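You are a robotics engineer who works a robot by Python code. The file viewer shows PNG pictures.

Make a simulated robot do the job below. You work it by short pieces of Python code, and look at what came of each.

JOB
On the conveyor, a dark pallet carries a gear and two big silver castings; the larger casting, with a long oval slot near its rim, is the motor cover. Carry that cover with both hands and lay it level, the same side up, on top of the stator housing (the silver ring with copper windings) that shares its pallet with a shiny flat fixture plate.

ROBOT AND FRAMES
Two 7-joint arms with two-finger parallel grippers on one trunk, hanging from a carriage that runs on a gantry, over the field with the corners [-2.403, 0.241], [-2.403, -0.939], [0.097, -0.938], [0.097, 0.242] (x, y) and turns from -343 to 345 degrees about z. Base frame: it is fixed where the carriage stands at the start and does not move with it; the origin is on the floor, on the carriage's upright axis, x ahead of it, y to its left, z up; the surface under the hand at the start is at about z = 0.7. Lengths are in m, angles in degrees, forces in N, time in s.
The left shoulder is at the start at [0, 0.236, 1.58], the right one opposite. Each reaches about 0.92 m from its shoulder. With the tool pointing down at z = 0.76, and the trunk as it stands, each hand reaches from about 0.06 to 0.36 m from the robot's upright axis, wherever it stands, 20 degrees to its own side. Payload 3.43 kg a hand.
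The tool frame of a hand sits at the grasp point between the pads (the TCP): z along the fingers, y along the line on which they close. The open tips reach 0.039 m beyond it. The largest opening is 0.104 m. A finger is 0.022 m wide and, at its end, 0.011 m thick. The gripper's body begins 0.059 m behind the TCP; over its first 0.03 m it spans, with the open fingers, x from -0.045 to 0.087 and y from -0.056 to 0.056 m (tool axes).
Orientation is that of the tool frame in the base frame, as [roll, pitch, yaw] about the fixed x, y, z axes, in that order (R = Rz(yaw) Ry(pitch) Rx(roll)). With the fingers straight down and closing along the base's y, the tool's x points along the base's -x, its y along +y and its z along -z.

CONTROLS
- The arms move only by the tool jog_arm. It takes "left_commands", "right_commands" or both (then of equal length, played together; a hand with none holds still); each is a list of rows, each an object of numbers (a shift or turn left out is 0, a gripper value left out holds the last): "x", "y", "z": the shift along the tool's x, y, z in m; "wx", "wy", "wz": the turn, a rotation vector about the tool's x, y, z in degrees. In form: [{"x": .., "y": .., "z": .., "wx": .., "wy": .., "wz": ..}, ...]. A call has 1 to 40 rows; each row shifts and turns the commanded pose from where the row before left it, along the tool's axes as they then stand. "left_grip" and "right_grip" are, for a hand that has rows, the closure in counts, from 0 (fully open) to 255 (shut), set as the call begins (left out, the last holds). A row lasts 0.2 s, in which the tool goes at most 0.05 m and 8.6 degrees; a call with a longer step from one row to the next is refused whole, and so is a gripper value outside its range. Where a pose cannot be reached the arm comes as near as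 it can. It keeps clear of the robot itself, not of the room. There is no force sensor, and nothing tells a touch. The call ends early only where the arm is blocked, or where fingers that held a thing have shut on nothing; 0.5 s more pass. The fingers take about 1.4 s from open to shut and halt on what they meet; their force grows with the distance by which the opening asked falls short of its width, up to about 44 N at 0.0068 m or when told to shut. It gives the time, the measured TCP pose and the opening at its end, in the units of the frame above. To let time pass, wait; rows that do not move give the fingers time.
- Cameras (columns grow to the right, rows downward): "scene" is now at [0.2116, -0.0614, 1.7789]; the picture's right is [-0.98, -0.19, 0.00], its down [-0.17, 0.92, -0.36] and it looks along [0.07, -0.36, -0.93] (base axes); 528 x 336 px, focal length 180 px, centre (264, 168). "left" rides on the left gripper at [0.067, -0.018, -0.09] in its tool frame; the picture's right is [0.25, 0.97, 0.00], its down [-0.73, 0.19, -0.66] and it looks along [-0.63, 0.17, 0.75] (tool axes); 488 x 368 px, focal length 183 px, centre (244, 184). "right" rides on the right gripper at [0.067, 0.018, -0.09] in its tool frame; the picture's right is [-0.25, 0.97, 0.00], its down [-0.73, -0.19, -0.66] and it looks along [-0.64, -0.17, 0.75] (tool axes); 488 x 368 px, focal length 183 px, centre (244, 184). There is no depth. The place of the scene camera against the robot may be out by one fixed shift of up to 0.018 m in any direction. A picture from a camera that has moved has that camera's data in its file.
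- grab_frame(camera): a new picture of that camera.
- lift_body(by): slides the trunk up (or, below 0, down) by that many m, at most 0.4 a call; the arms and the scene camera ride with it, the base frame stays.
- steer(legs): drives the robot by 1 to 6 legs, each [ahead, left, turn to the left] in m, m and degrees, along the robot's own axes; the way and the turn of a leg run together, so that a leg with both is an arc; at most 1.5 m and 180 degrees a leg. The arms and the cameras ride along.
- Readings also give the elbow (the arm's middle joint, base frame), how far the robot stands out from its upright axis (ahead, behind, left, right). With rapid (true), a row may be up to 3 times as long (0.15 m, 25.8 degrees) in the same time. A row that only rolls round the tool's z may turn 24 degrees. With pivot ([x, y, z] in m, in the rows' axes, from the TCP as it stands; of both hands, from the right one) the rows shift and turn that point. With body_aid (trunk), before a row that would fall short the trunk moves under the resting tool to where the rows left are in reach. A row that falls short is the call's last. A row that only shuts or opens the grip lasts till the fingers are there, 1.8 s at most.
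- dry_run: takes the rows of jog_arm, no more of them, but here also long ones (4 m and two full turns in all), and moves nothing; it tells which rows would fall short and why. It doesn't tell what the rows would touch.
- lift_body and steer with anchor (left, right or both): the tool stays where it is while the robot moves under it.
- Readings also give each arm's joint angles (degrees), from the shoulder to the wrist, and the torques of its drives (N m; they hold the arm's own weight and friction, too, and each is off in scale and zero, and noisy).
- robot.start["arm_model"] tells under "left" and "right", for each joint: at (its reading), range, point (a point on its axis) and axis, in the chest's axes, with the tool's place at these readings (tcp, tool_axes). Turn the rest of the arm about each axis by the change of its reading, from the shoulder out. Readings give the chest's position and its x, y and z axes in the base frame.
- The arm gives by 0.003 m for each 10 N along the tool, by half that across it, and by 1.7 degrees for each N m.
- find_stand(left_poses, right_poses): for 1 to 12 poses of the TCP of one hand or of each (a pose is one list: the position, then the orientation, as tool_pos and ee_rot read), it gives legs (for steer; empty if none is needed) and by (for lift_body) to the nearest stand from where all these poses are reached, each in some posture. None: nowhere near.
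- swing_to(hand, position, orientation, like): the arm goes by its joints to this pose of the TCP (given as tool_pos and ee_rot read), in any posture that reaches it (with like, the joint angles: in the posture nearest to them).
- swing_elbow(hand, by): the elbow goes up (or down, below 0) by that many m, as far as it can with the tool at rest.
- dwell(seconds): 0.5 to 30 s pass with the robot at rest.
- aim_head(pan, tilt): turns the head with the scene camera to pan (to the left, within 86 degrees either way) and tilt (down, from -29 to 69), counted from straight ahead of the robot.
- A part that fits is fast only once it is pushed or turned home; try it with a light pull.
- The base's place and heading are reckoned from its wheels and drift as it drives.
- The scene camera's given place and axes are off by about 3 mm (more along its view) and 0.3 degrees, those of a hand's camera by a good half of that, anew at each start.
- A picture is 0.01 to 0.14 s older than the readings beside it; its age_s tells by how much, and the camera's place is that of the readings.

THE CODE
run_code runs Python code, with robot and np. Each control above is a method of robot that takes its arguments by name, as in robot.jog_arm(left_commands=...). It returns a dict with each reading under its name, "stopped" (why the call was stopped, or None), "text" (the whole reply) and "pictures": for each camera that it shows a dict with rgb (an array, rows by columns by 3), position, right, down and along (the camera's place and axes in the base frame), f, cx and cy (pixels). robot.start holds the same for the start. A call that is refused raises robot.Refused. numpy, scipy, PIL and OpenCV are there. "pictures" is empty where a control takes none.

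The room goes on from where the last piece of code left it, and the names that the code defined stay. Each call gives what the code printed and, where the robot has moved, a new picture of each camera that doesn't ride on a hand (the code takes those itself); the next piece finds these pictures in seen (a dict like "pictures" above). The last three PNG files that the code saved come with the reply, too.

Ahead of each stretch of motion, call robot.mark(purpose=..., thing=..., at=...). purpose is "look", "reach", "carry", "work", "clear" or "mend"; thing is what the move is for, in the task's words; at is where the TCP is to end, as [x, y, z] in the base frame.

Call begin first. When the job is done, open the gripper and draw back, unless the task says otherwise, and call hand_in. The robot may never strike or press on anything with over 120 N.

Request:
begin()

```text
The code runs in /workdir/runs/start0.
clock: 0.0
left_tool_pos: [0.4705, -0.0804, 1.2567]
left_ee_rot: [-179.9, 0.1, -180.0]
left_finger_gap: 0.1041
left_joint angles: [-33.9, 37.9, -7.4, 86.7, 109.2, 160.3, 143.1]
left_joint torques: [-1.23, 21.8, 13.39, 10.53, 0.03, 0.18, -0.09]
left_elbow: [0.1779, 0.1148, 1.3355]
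right_tool_pos: [0.3281, -0.4478, 1.2602]
right_ee_rot: [-179.9, 0.0, 180.0]
right_finger_gap: 0.104
right_joint angles: [33.0, -35.9, 74.5, 76.9, 113.8, 155.2, 80.8]
right_joint torques: [-1.04, 6.47, 18.45, 8.86, 0.1, -0.06, 0.03]
right_elbow: [0.029, -0.2552, 1.3462]
trunk travel left (down, up): [-0.594, 0.046]
robot x, y, heading: [-0.0016, -0.0016, 0.2]
stands out: [0.532, 0.169, 0.334, 0.515]
chest position: [0.0006, -0.0004, 1.581]
chest axes: [[1.0, 0.0, 0.0], [0.0, 1.0, 0.0], [0.0, 0.0, 1.0]]
head pan, tilt: [-79.3, 68.8]
at 0 s; pictures: scene
```

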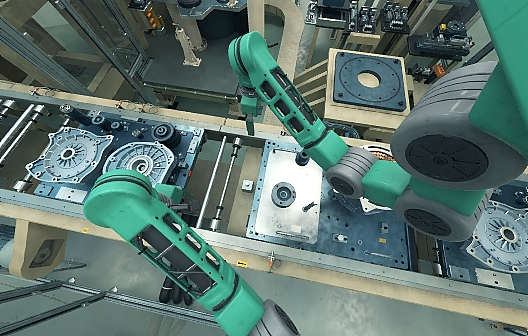

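```python
import json
s=robot.start
for k,v in s.items():
    if k not in('pictures',): print(k, v)
for k,p in s['pictures'].items():
    print(k,{a:b for a,b in p.items() if a!='rgb'})
from PIL import Image
def save(p,name,sc=3,crop=None):
    im=Image.fromarray(p['rgb'])
    if crop: im=im.crop(crop)
    im=im.resize((int(im.width*sc),int(im.height*sc)),Image.BICUBIC)
    im.save(name)
save(s['pictures']['scene'],'scene0.png')
l=robot.grab_frame(camera='left'); r=robot.grab_frame(camera='right')
print(l.keys())
save(l['pictures']['left'],'left0.png',2);save(r['pictures']['right'],'right0.png',2)
```

```text
stopped None
text clock: 0.0
left_tool_pos: [0.4705, -0.0804, 1.2567]
left_ee_rot: [-179.9, 0.1, -180.0]
left_finger_gap: 0.1041
left_joint angles: [-33.9, 37.9, -7.4, 86.7, 109.2, 160.3, 143.1]
left_joint torques: [-1.23, 21.8, 13.39, 10.53, 0.03, 0.18, -0.09]
left_elbow: [0.1779, 0.1148, 1.3355]
right_tool_pos: [0.3281, -0.4478, 1.2602]
right_ee_rot: [-179.9, 0.0, 180.0]
right_finger_gap: 0.104
right_joint angles: [33.0, -35.9, 74.5, 76.9, 113.8, 155.2, 80.8]
right_joint torques: [-1.04, 6.47, 18.45, 8.86, 0.1, -0.06, 0.03]
right_elbow: [0.029, -0.2552, 1.3462]
trunk travel left (down, up): [-0.594, 0.046]
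robot x, y, heading: [-0.0016, -0.0016, 0.2]
stands out: [0.532, 0.169, 0.334, 0.515]
chest position: [0.0006, -0.0004, 1.581]
chest axes: [[1.0, 0.0, 0.0], [0.0, 1.0, 0.0], [0.0, 0.0, 1.0]]
head pan, tilt: [-79.3, 68.8]
clock 0.0
left_tool_pos [0.4705, -0.0804, 1.2567]
left_ee_rot [-179.9, 0.1, -180.0]
left_finger_gap 0.1041
left_joint angles [-33.9, 37.9, -7.4, 86.7, 109.2, 160.3, 143.1]
left_joint torques [-1.23, 21.8, 13.39, 10.53, 0.03, 0.18, -0.09]
left_elbow [0.1779, 0.1148, 1.3355]
right_tool_pos [0.3281, -0.4478, 1.2602]
right_ee_rot [-179.9, 0.0, 180.0]
right_finger_gap 0.104
right_joint angles [33.0, -35.9, 74.5, 76.9, 113.8, 155.2, 80.8]
right_joint torques [-1.04, 6.47, 18.45, 8.86, 0.1, -0.06, 0.03]
right_elbow [0.029, -0.2552, 1.3462]
trunk travel left (down, up) [-0.594, 0.046]
robot x, y, heading [-0.0016, -0.0016, 0.2]
stands out [0.532, 0.169, 0.334, 0.515]
chest position [0.0006, -0.0004, 1.581]
chest axes [[1.0, 0.0, 0.0], [0.0, 1.0, 0.0], [0.0, 0.0, 1.0]]
head pan, tilt [-79.3, 68.8]
arm_model {'left': {'at': [-33.92, 37.9, -7.44, 86.73, 109.22, 160.27, 143.13], 'range': [[-107.0, 107.0], [-66.0, 124.0], [-26.0, 95.0], [2.0, 147.0], [-164.0, 164.0], [-164.0, 164.0], [-172.0, 172.0]], 'point': [[0.0, 0.2359, 0.1028], [0.0, 0.2359, 0.0], [0.0824, 0.1805, -0.1276], [0.1773, 0.1167, -0.2479], [0.2805, 0.0473, -0.2262], [0.4695, -0.0798, -0.1092], [0.4696, -0.0799, -0.1792]], 'axis': [[0.0, 0.0, 1.0], [-0.5581, -0.8298, 0.0], [-0.5581, -0.8298, 0.0], [-0.5581, -0.8298, 0.0], [-0.7381, 0.4964, -0.457], [-0.5202, 0.6933, 0.4988], [-0.0009, 0.0013, 1.0]], 'slides': [False, False, False, False, False, False, False], 'tcp': [0.4697, -0.0801, -0.3237], 'tool_axes': [[-1.0, -0.0003, -0.0009], [-0.0003, 1.0, -0.0013], [0.0009, -0.0013, -1.0]]}, 'right': {'at': [32.95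, -35.92, 74.51, 76.92, 113.77, 155.17, 80.82], 'range': [[-107.0, 107.0], [-66.0, 124.0], [-26.0, 95.0], [2.0, 147.0], [-164.0, 164.0], [-164.0, 164.0], [-172.0, 172.0]], 'point': [[0.0, -0.2359, 0.1028], [0.0, -0.2359, 0.0], [-0.0796, -0.1843, -0.1309], [0.0296, -0.2551, -0.2339], [0.1345, -0.3231, -0.2159], [0.3284, -0.4488, -0.1056], [0.3284, -0.4488, -0.1756]], 'axis': [[0.0, 0.0, -1.0], [-0.544, -0.8391, 0.0], [-0.544, -0.8391, 0.0], [-0.544, -0.8391, 0.0], [0.7573, -0.4909, 0.4307], [0.855, -0.1383, -0.4998], [0.0005, 0.0, -1.0]], 'slides': [False, False, False, False, False, False, False], 'tcp': [0.3285, -0.4488, -0.3201], 'tool_axes': [[-1.0, 0.0002, -0.0005], [0.0002, 1.0, 0.0], [0.0005, 0.0, -1.0]]}}
scene {'position': array([ 0.2116, -0.0614,  1.7789]), 'right': array([-0.9826, -0.1857,  0.    ]), 'down': array([-0.1731,  0.9158, -0.3624]), 'along': array([ 0.0673, -0.3561, -0.932 ]), 'f': 179.8, 'cx': 264.0, 'cy': 168.0, 'age_s': 0.12}
right {'position': array([ 0.2607, -0.4322,  1.3502]), 'right': array([ 2.525e-01,  9.676e-01, -5.000e-04]), 'down': array([ 0.7286, -0.1898,  0.6581]), 'along': array([ 0.6367, -0.1665, -0.753 ]), 'f': 182.6, 'cx': 244.0, 'cy': 184.0, 'age_s': 0.092}
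left {'position': array([ 0.4026, -0.0982,  1.3466]), 'right': array([-0.2534,  0.9673, -0.0011]), 'down': array([0.729 , 0.1917, 0.6571]), 'along': array([ 0.6359,  0.1657, -0.7538]), 'f': 182.6, 'cx': 244.0, 'cy': 184.0, 'age_s': 0.122}
dict_keys(['stopped', 'text', 'taken', 'pictures'])
at 0 s; pictures: scene0.png, left0.png, right0.png
```

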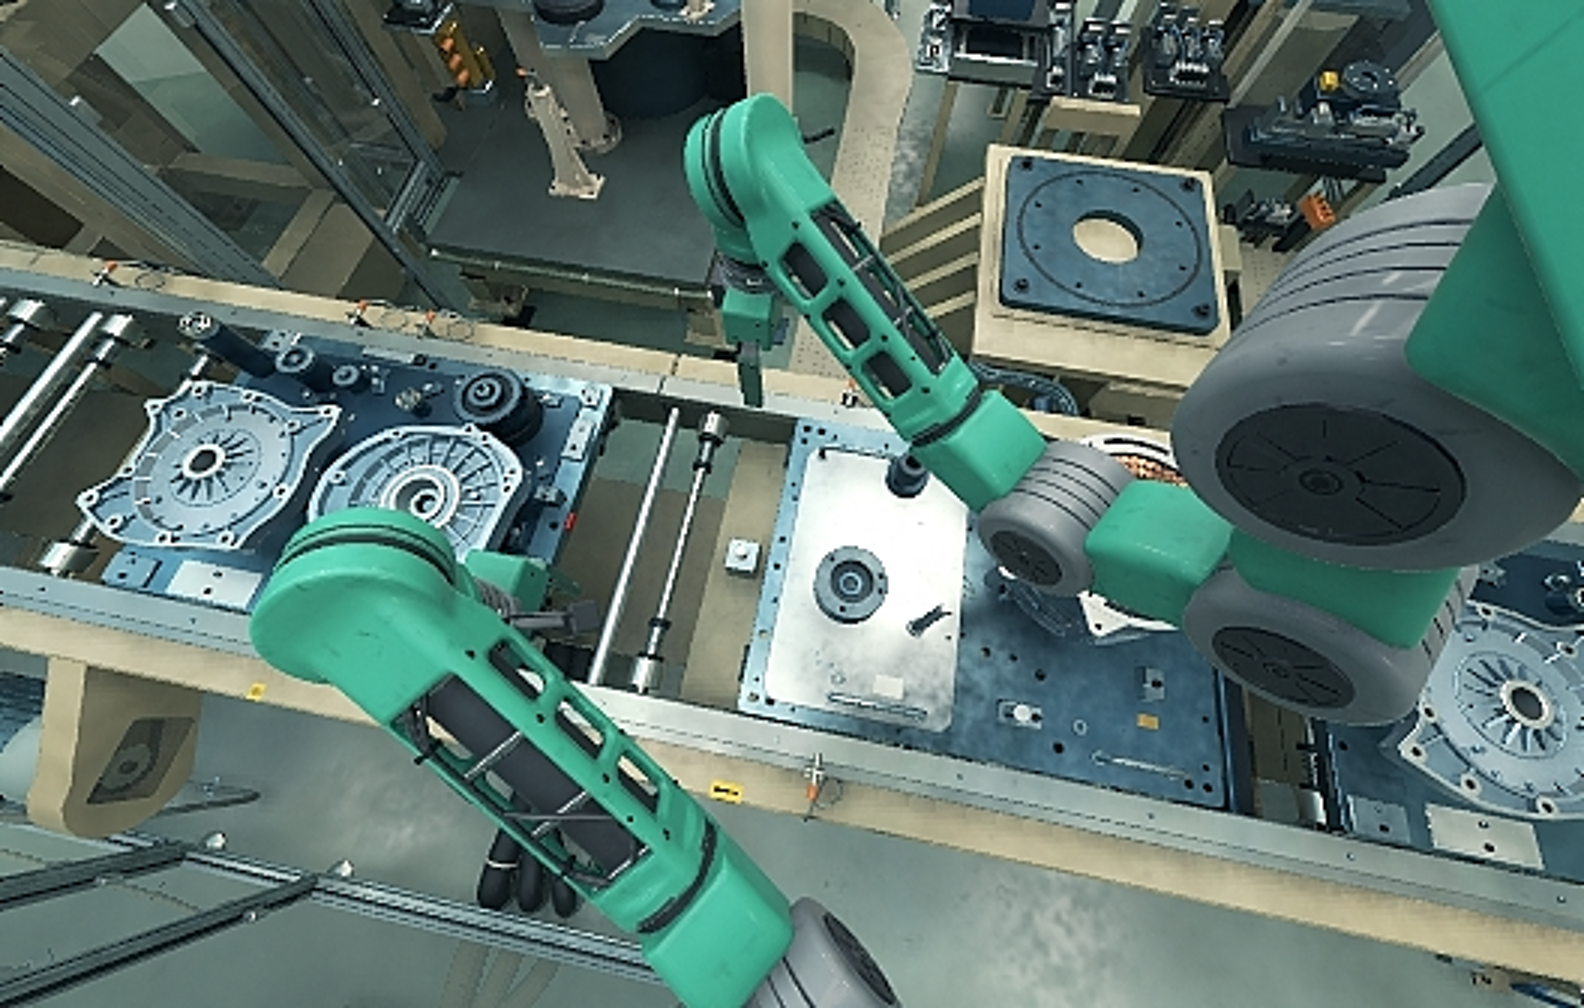

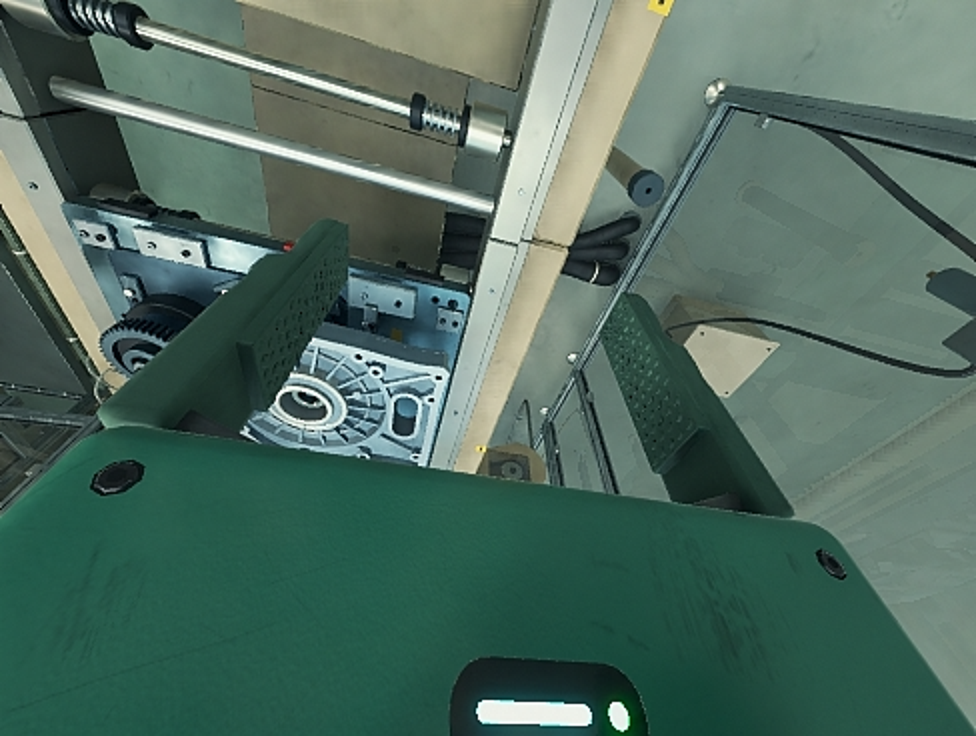

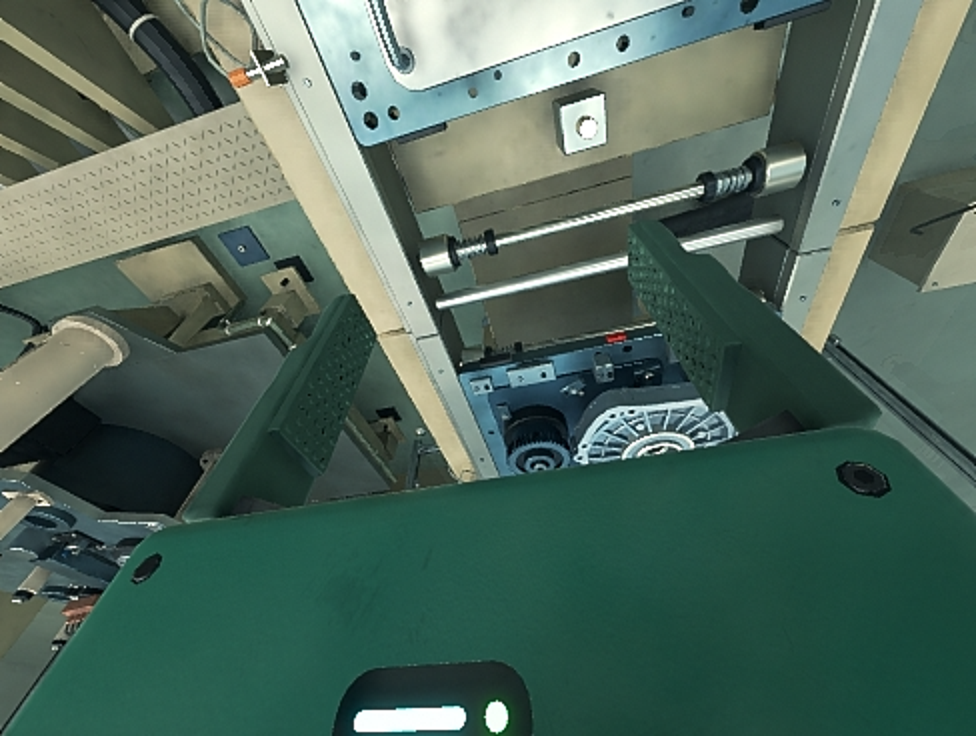

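```python
import cv2
from scipy.spatial.transform import Rotation as Rot
P={'s0':s['pictures']['scene'],'l0':l['pictures']['left'],'r0':r['pictures']['right']}
def ray(p,u,v):
    d=np.array(p['along'])+np.array(p['right'])*(u-p['cx'])/p['f']+np.array(p['down'])*(v-p['cy'])/p['f']
    return np.array(p['position']),d/np.linalg.norm(d)
def onz(p,u,v,z):
    o,d=ray(p,u,v); return o+d*(z-o[2])/d[2]
def proj(p,X):
    d=np.array(X)-p['position']; z=d@p['along']
    return np.stack([p['cx']+p['f']*(d@p['right'])/z,p['cy']+p['f']*(d@p['down'])/z],-1)
def tri(obs):
    A=np.zeros((3,3));b=np.zeros(3)
    for p,u,v in obs:
        o,d=ray(p,u,v);M=np.eye(3)-np.outer(d,d);A+=M;b+=M@o
    X=np.linalg.solve(A,b)
    return X.round(4),[ (proj(p,X)-[u,v]).round(1) for p,u,v in obs]
print(tri([(P['s0'],803/3,420/3),(P['r0'],180,74)]))
print(tri([(P['s0'],425/3,500/3),(P['l0'],153,201)]))
print(tri([(P['s0'],483/3,390/3),(P['r0'],270,232)]))
def leg_to(cur,x,y,h):
    cx,cy,ch=cur; th=np.radians(h-ch); c,s_=np.cos(np.radians(ch)),np.sin(np.radians(ch))
    d=np.array([[c,s_],[-s_,c]])@[x-cx,y-cy]
    if abs(th)>1e-6:
        V=np.array([[np.sin(th),-(1-np.cos(th))],[1-np.cos(th),np.sin(th)]])/th
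        d=np.linalg.solve(V,d)
    return [float(d[0]),float(d[1]),float(h-ch)]
lg=leg_to(s['robot x, y, heading'],-0.45,0.1,-90);print(lg)
robot.mark(purpose="look",thing="stator housing and motor cover",at=[-0.53,-0.37,1.257])
o=robot.steer(legs=[lg]);print(o['text'])
```

```text
(array([ 0.3017, -0.6109,  0.8231]), [array([-1.4, -0.4]), array([-1.5, -4.2])])
(array([ 0.8588, -0.2657,  0.9649]), [array([-0.5,  0.5]), array([-1. , -0.5])])
(array([ 0.8532, -0.4872,  0.954 ]), [array([0.1, 0.3]), array([-0.2,  0.4])])
[-0.4326502459027035, -0.2717514627150662, -90.2]
clock: 4.3
left_tool_pos: [-0.5272, -0.3659, 1.2567]
left_ee_rot: [-179.9, 0.0, 89.8]
left_finger_gap: 0.1041
left_joint angles: [-33.9, 37.9, -7.4, 86.7, 109.2, 160.3, 143.1]
left_joint torques: [-1.14, 21.7, 13.44, 10.79, 0.14, 0.15, -0.13]
left_elbow: [-0.325, -0.0756, 1.3329]
right_tool_pos: [-0.8954, -0.222, 1.2609]
right_ee_rot: [179.9, 0.0, 89.8]
right_finger_gap: 0.104
right_joint angles: [33.0, -35.9, 74.5, 76.9, 113.8, 155.2, 80.8]
right_joint torques: [-0.97, 6.51, 18.42, 8.31, -0.05, 0.05, 0.01]
right_elbow: [-0.7002, 0.0751, 1.3471]
trunk travel left (down, up): [-0.594, 0.046]
robot x, y, heading: [-0.445, 0.1039, -90.4]
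stands out: [0.532, 0.169, 0.334, 0.515]
chest position: [-0.4453, 0.1041, 1.5807]
chest axes: [[-0.0038, -1.0, 0.0], [1.0, -0.0038, 0.0001], [-0.0001, 0.0, 1.0]]
head pan, tilt: [-79.3, 68.8]
cut short: leg 1
at 4 s; pictures: scene
```

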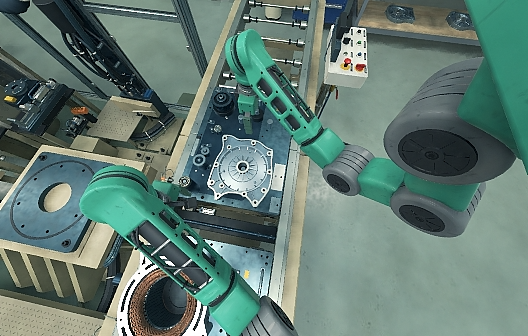

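```python
P['s1']=seen['scene']
save(P['s1'],'scene1.png')
def grab(n,tag):
    P[tag]=robot.grab_frame(camera=n)['pictures'][n];return P[tag]
save(grab('left','l1'),'left1.png',2);save(grab('right','r1'),'right1.png',2)
print({a:b for a,b in P['s1'].items() if a!='rgb'})
```

```text
{'position': array([-0.5072, -0.1067,  1.7789]), 'right': array([-0.1819,  0.9833,  0.    ]), 'down': array([ 0.9165,  0.1696, -0.3623]), 'along': array([-0.3562, -0.0659, -0.9321]), 'f': 179.8, 'cx': 264.0, 'cy': 168.0, 'age_s': 0.096}
at 4 s; pictures: scene1.png, left1.png, right1.png
```

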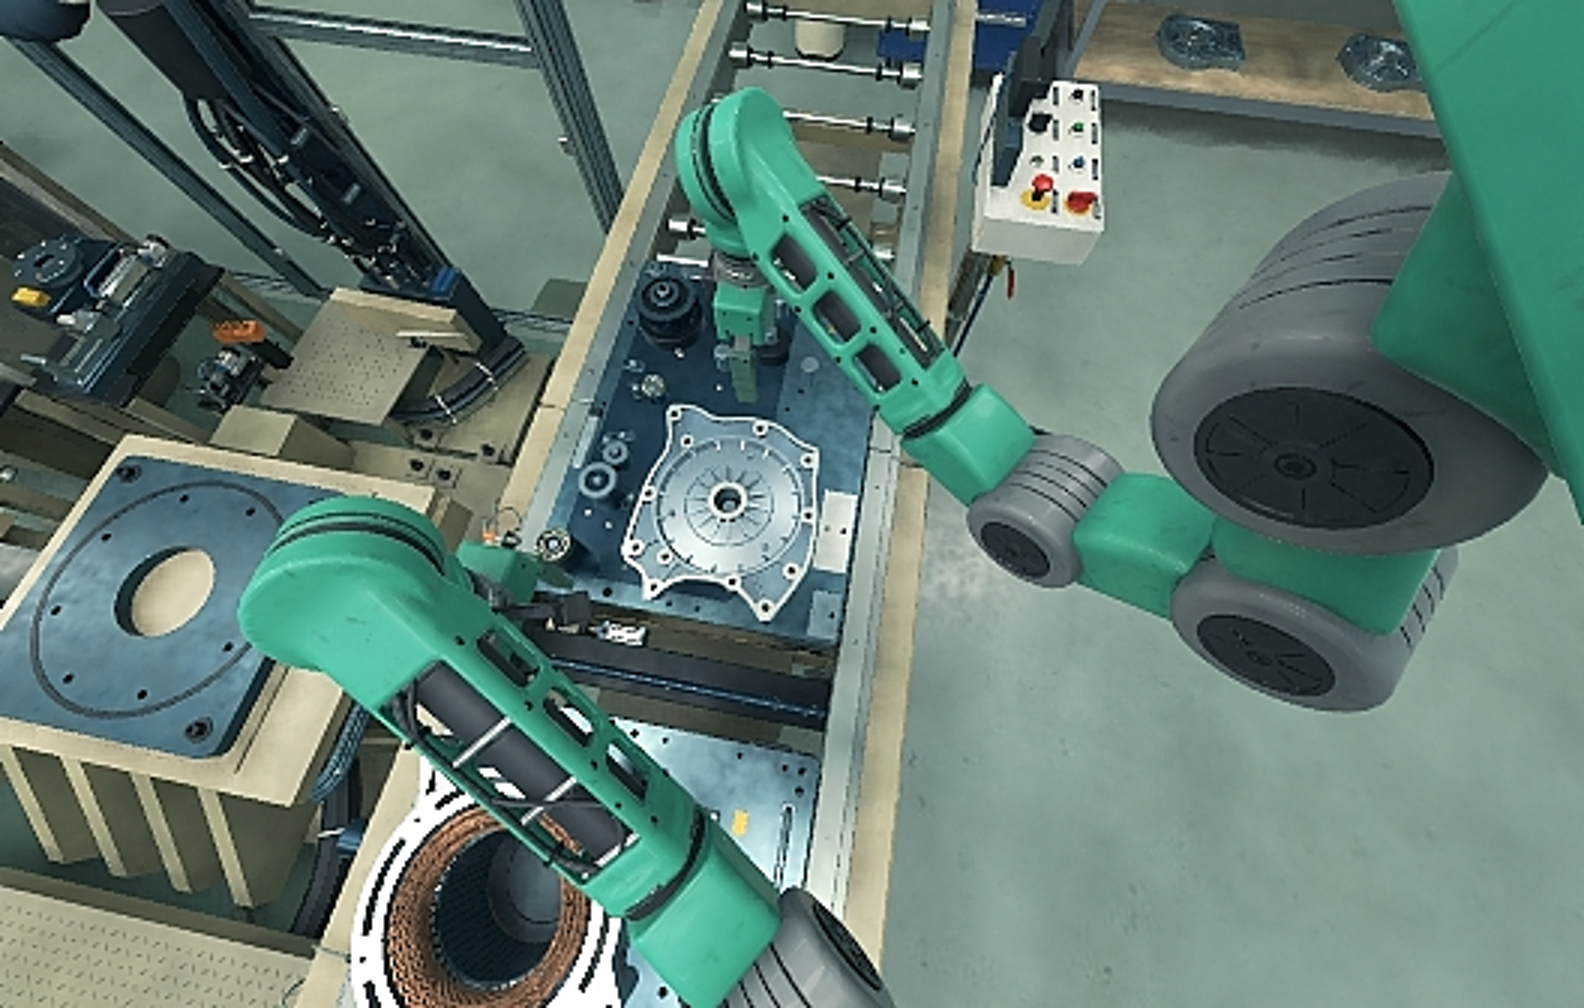

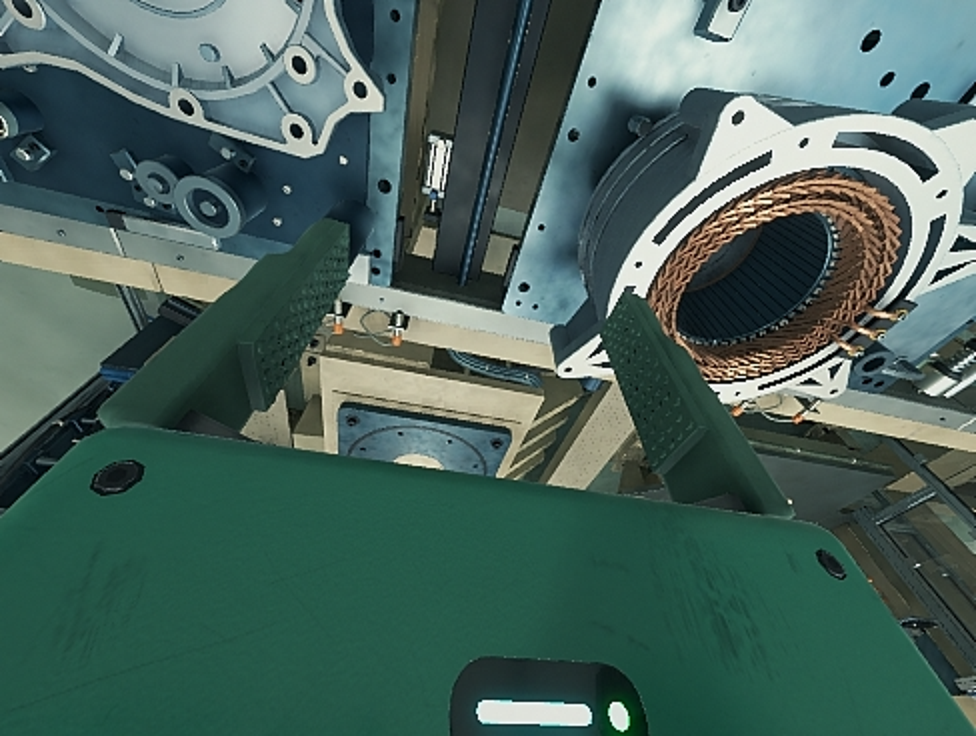

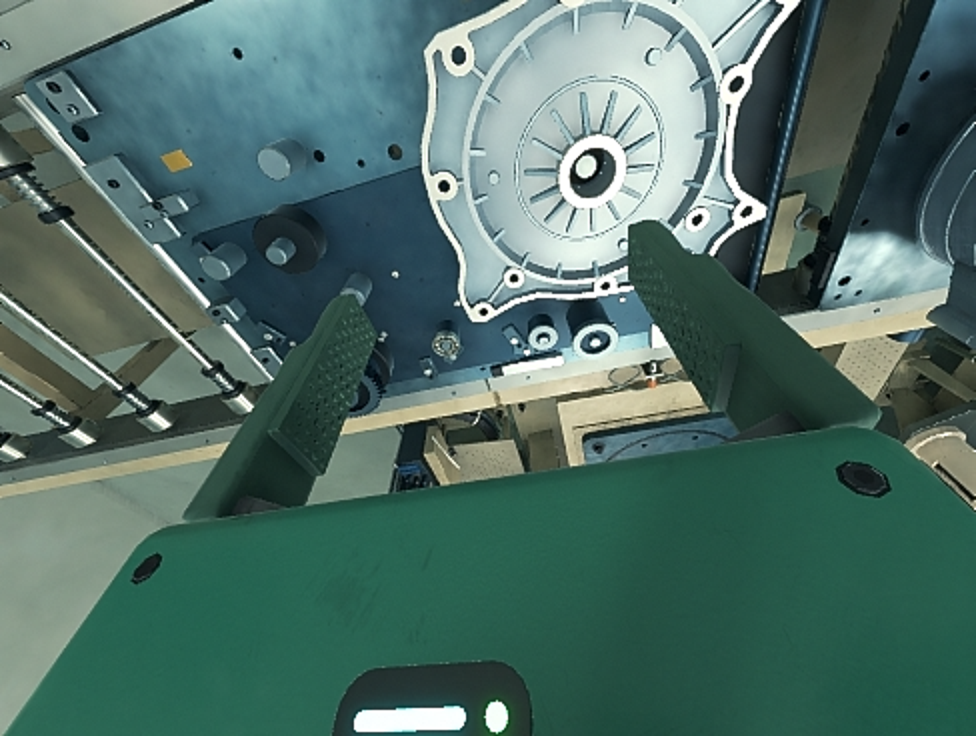

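```python
robot.mark(purpose="look",thing="stator housing",at=o['left_tool_pos'])
o=robot.aim_head(pan=10,tilt=66);print(o['text'])
P['s2']=o['pictures']['scene'] if 'scene' in o['pictures'] else grab('scene','s2')
print({a:b for a,b in P['s2'].items() if a!='rgb'})
save(P['s2'],'scene2.png',8,crop=(140,90,310,240))
save(P['l1'],'left1c.png',6,crop=(260,30,488,230))
save(P['l0'],'left0c.png',8,crop=(100,140,250,250))
```

```text
clock: 6.4
left_tool_pos: [-0.5276, -0.3656, 1.2566]
left_ee_rot: [-179.9, 0.0, 89.8]
left_finger_gap: 0.1041
left_joint angles: [-33.9, 37.9, -7.4, 86.7, 109.2, 160.3, 143.1]
left_joint torques: [-1.19, 22.19, 13.61, 10.41, 0.06, 0.11, -0.12]
left_elbow: [-0.325, -0.0756, 1.3329]
right_tool_pos: [-0.8957, -0.2217, 1.261]
right_ee_rot: [179.9, 0.0, 89.8]
right_finger_gap: 0.104
right_joint angles: [33.0, -35.9, 74.5, 76.9, 113.8, 155.2, 80.8]
right_joint torques: [-0.83, 6.9, 18.11, 8.71, 0.06, 0.0, -0.01]
right_elbow: [-0.7021, 0.0748, 1.3457]
trunk travel left (down, up): [-0.594, 0.046]
robot x, y, heading: [-0.4452, 0.104, -90.4]
stands out: [0.532, 0.169, 0.334, 0.515]
chest position: [-0.4455, 0.1042, 1.5807]
chest axes: [[-0.0041, -1.0, 0.0], [1.0, -0.0041, 0.0], [0.0, 0.0, 1.0]]
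head pan, tilt: [9.9, 65.9]
{'position': array([-0.4348, -0.1612,  1.7821]), 'right': array([-0.9858, -0.1681,  0.    ]), 'down': array([-0.1534,  0.9   , -0.408 ]), 'along': array([ 0.0686, -0.4022, -0.913 ]), 'f': 179.8, 'cx': 264.0, 'cy': 168.0, 'age_s': 0.126}
at 6 s; pictures: scene, scene2.png, left1c.png, left0c.png
```

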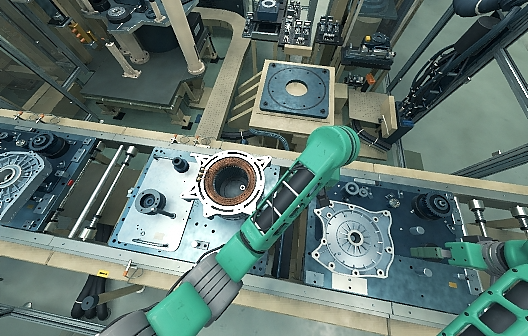

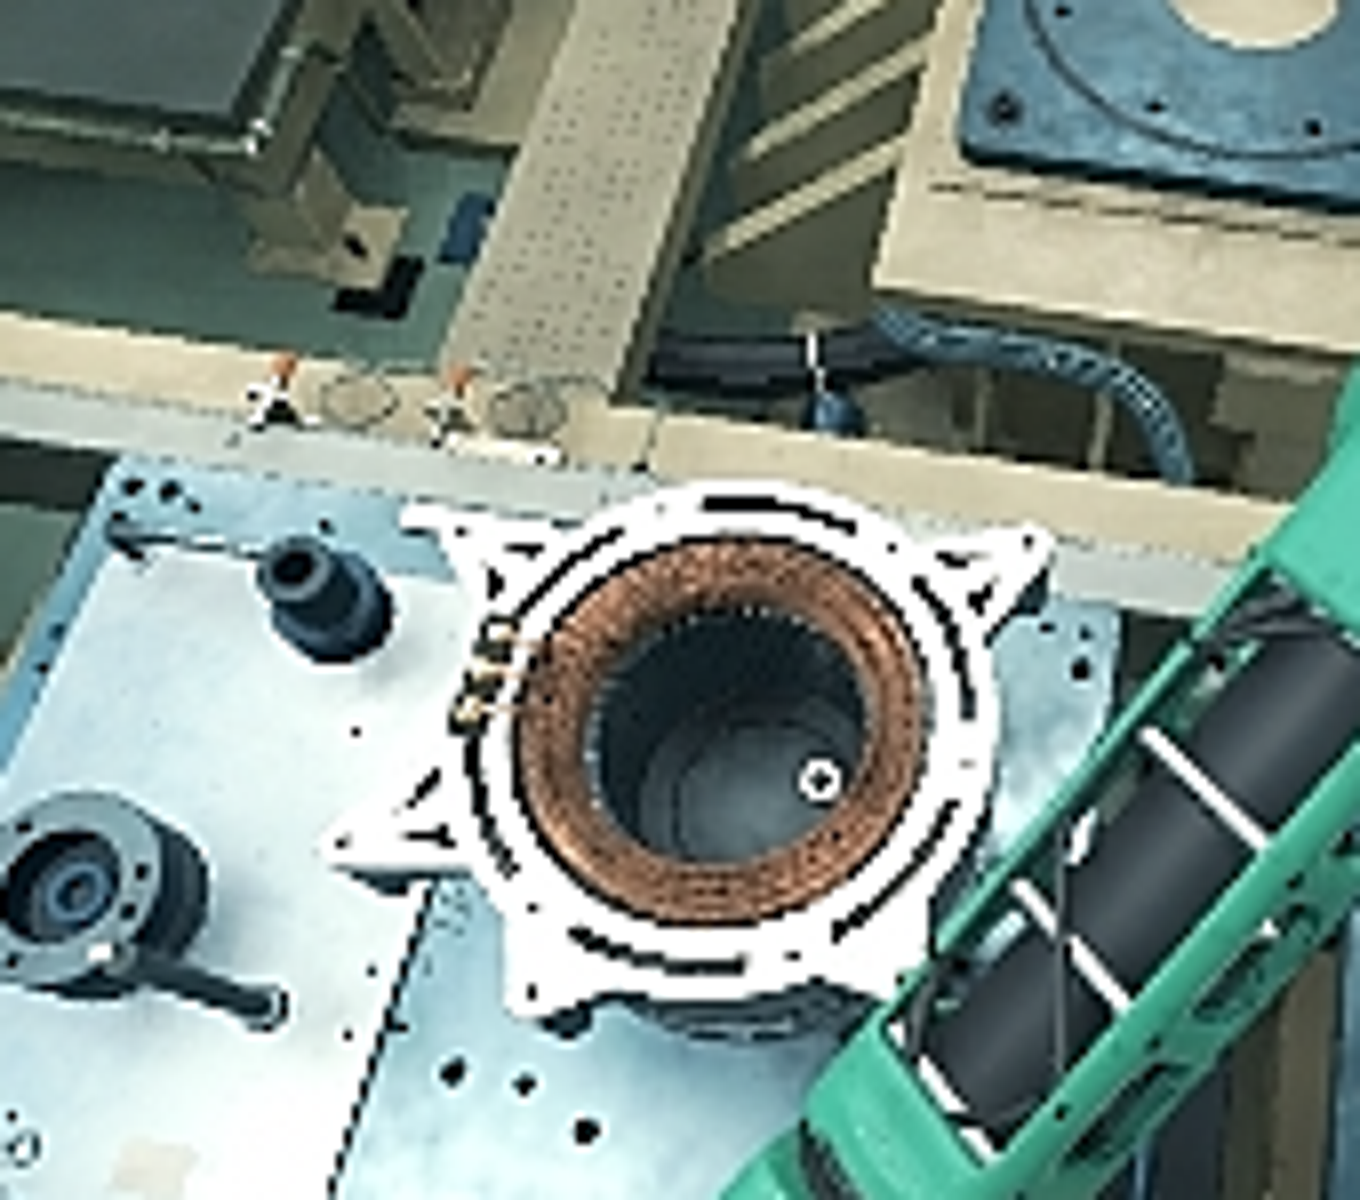

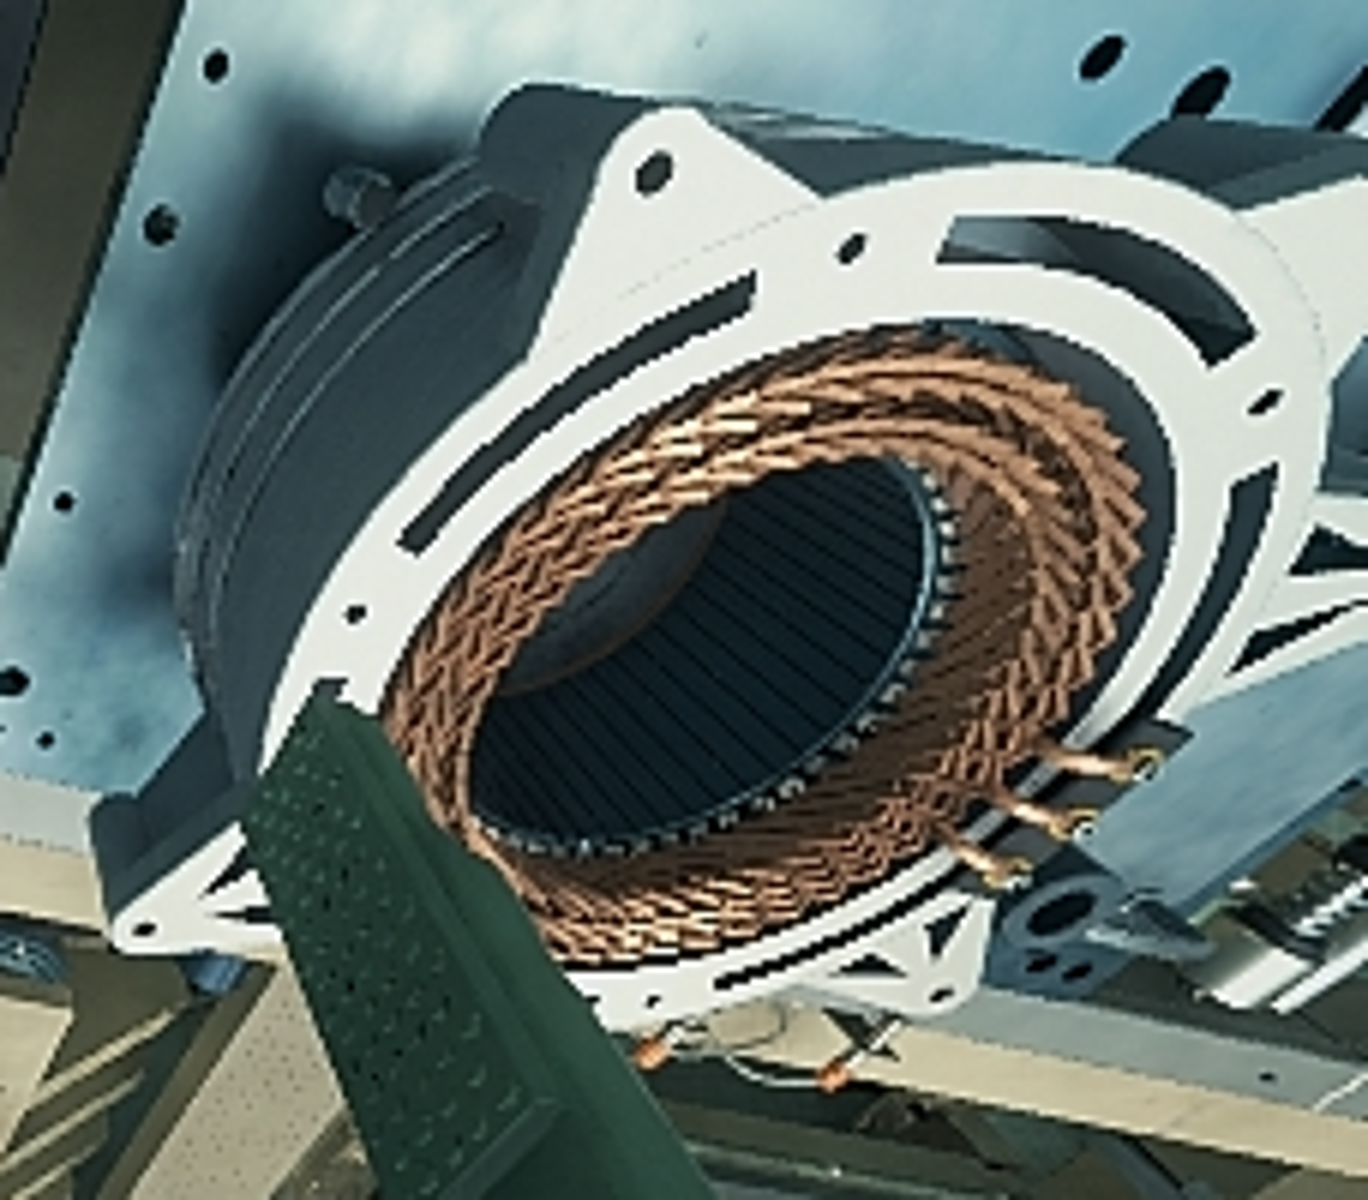

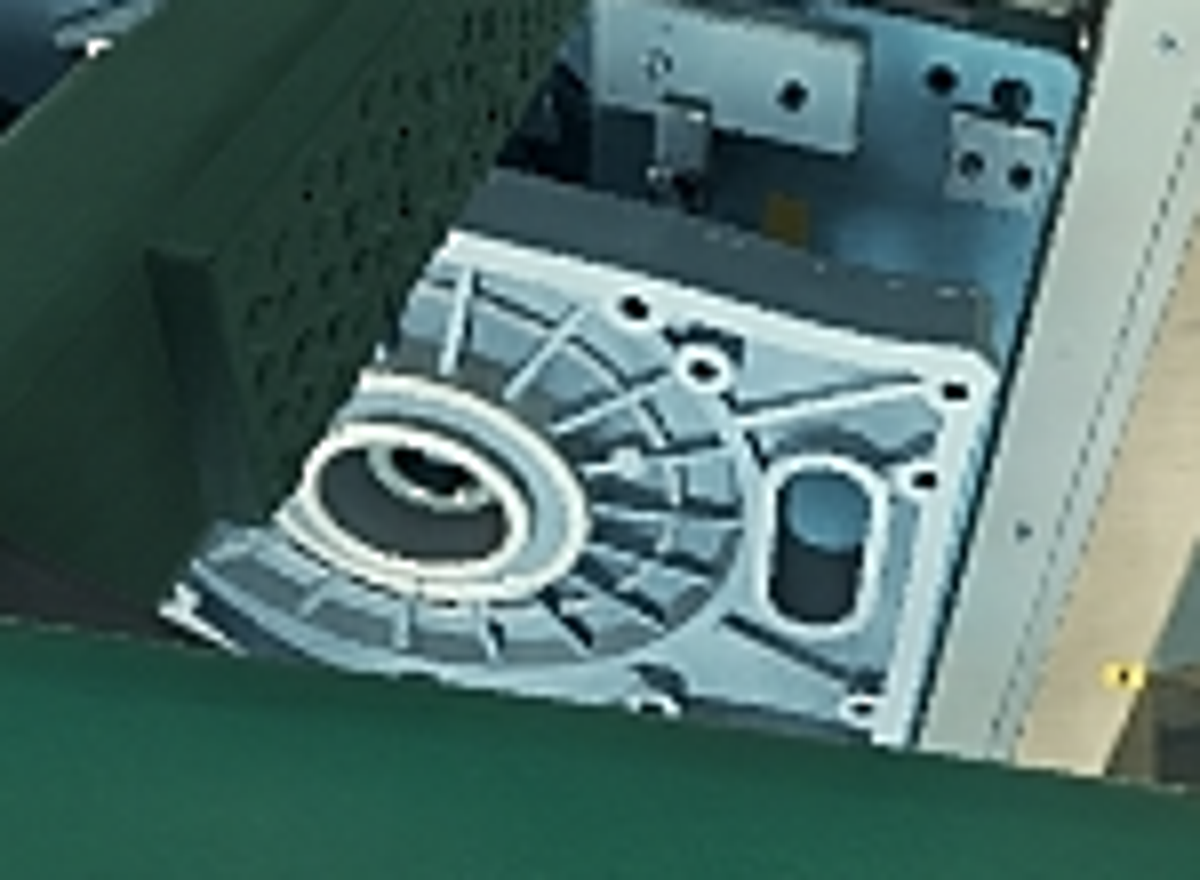

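```python
prs=[((1028,541),(145,929)),((461,532),(942,993)),((967,763),(356,612)),((793,955),(851,247)),((533,908),(1266,402)),((660,509),(653,1001)),((902,978),(654,172)),
((466,712),(1143,765)),((497,633),(1015,870)),((1080,668),(12,681)),((585,1130),(1102,57)),((293,568),(1062,912))]
XS=[]
for a,b in prs:
    X,e=tri([(P['s2'],140+a[0]/8,90+a[1]/8),(P['l1'],260+b[0]/6,30+b[1]/6)]);print(X,e);XS.append(X)
def ortho(p,z,x0,x1,y0,y1,res=0.0005,grid=0.05):
    # picture: x up, y left
    xs=np.arange(x1,x0,-res);ys=np.arange(y1,y0,-res)
    X,Y=np.meshgrid(xs,ys,indexing='ij')
    uv=proj(p,np.stack([X,Y,np.full_like(X,z)],-1)).astype(np.float32)-0.5
    im=cv2.remap(np.ascontiguousarray(p['rgb']),uv[...,0],uv[...,1],cv2.INTER_CUBIC)
    if grid:
        ov=im.copy()
        for x in np.arange(np.ceil(x0/grid)*grid,x1,grid):
            r_=int(round((x1-x)/res));cv2.line(ov,(0,r_),(im.shape[1],r_),(255,0,0),1);cv2.putText(ov,'%.2f'%x,(2,r_-2),0,0.5,(255,255,0),2)
        for y in np.arange(np.ceil(y0/grid)*grid,y1,grid):
            c=int(round((y1-y)/res));cv2.line(ov,(c,0),(c,im.shape[0]),(255,0,0),1);cv2.putText(ov,'%.2f'%y,(c+2,14),0,0.5,(255,255,0),2)
        im=cv2.addWeighted(im,0.4,ov,0.6,0)
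    return im
Image.fromarray(ortho(P['s0'],0.96,0.6,1.15,-0.6,0.05)).save('o1.png')
Image.fromarray(ortho(P['l0'],0.96,0.6,1.15,-0.6,0.05)).save('o2.png')
save(P['s0'],'s0c.png',9,crop=(70,105,220,215))
```

```text
[-0.3892 -0.5423  1.0368] [array([-0.4,  0.5]), array([-0.9,  1. ])]
[-0.0603 -0.4962  1.0313] [array([-0.1,  0.3]), array([-0.4,  0.5])]
[-0.3798 -0.4031  1.0429] [array([-0. ,  0.1]), array([-0.1,  0.3])]
[-0.3091 -0.2888  1.0375] [array([-0. , -0.1]), array([ 0.1, -0.4])]
[-0.1683 -0.2906  1.032 ] [array([-0. , -0.1]), array([ 0.1, -0.3])]
[-0.1721 -0.5292  1.0329] [array([-0.2,  0.4]), array([-0.6,  0.8])]
[-0.3664 -0.2873  1.038 ] [array([-0.1, -0.3]), array([ 0.2, -1. ])]
[-0.1039 -0.3862  1.0427] [array([-0.,  0.]), array([-0.1,  0.1])]
[-0.107  -0.4325  1.0442] [array([-0.1,  0.3]), array([-0.5,  0.7])]
[-0.4306 -0.5369  0.8734] [array([-0.2,  0.4]), array([-0.4,  0.7])]
[-0.1867 -0.2087  0.9123] [array([-0.4, -3.9]), array([  4.9, -12.2])]
[ 0.082  -0.4916  0.9443] [array([-0.1,  0.3]), array([-0.4,  0.5])]
at 6 s; pictures: o1.png, o2.png, s0c.png
```

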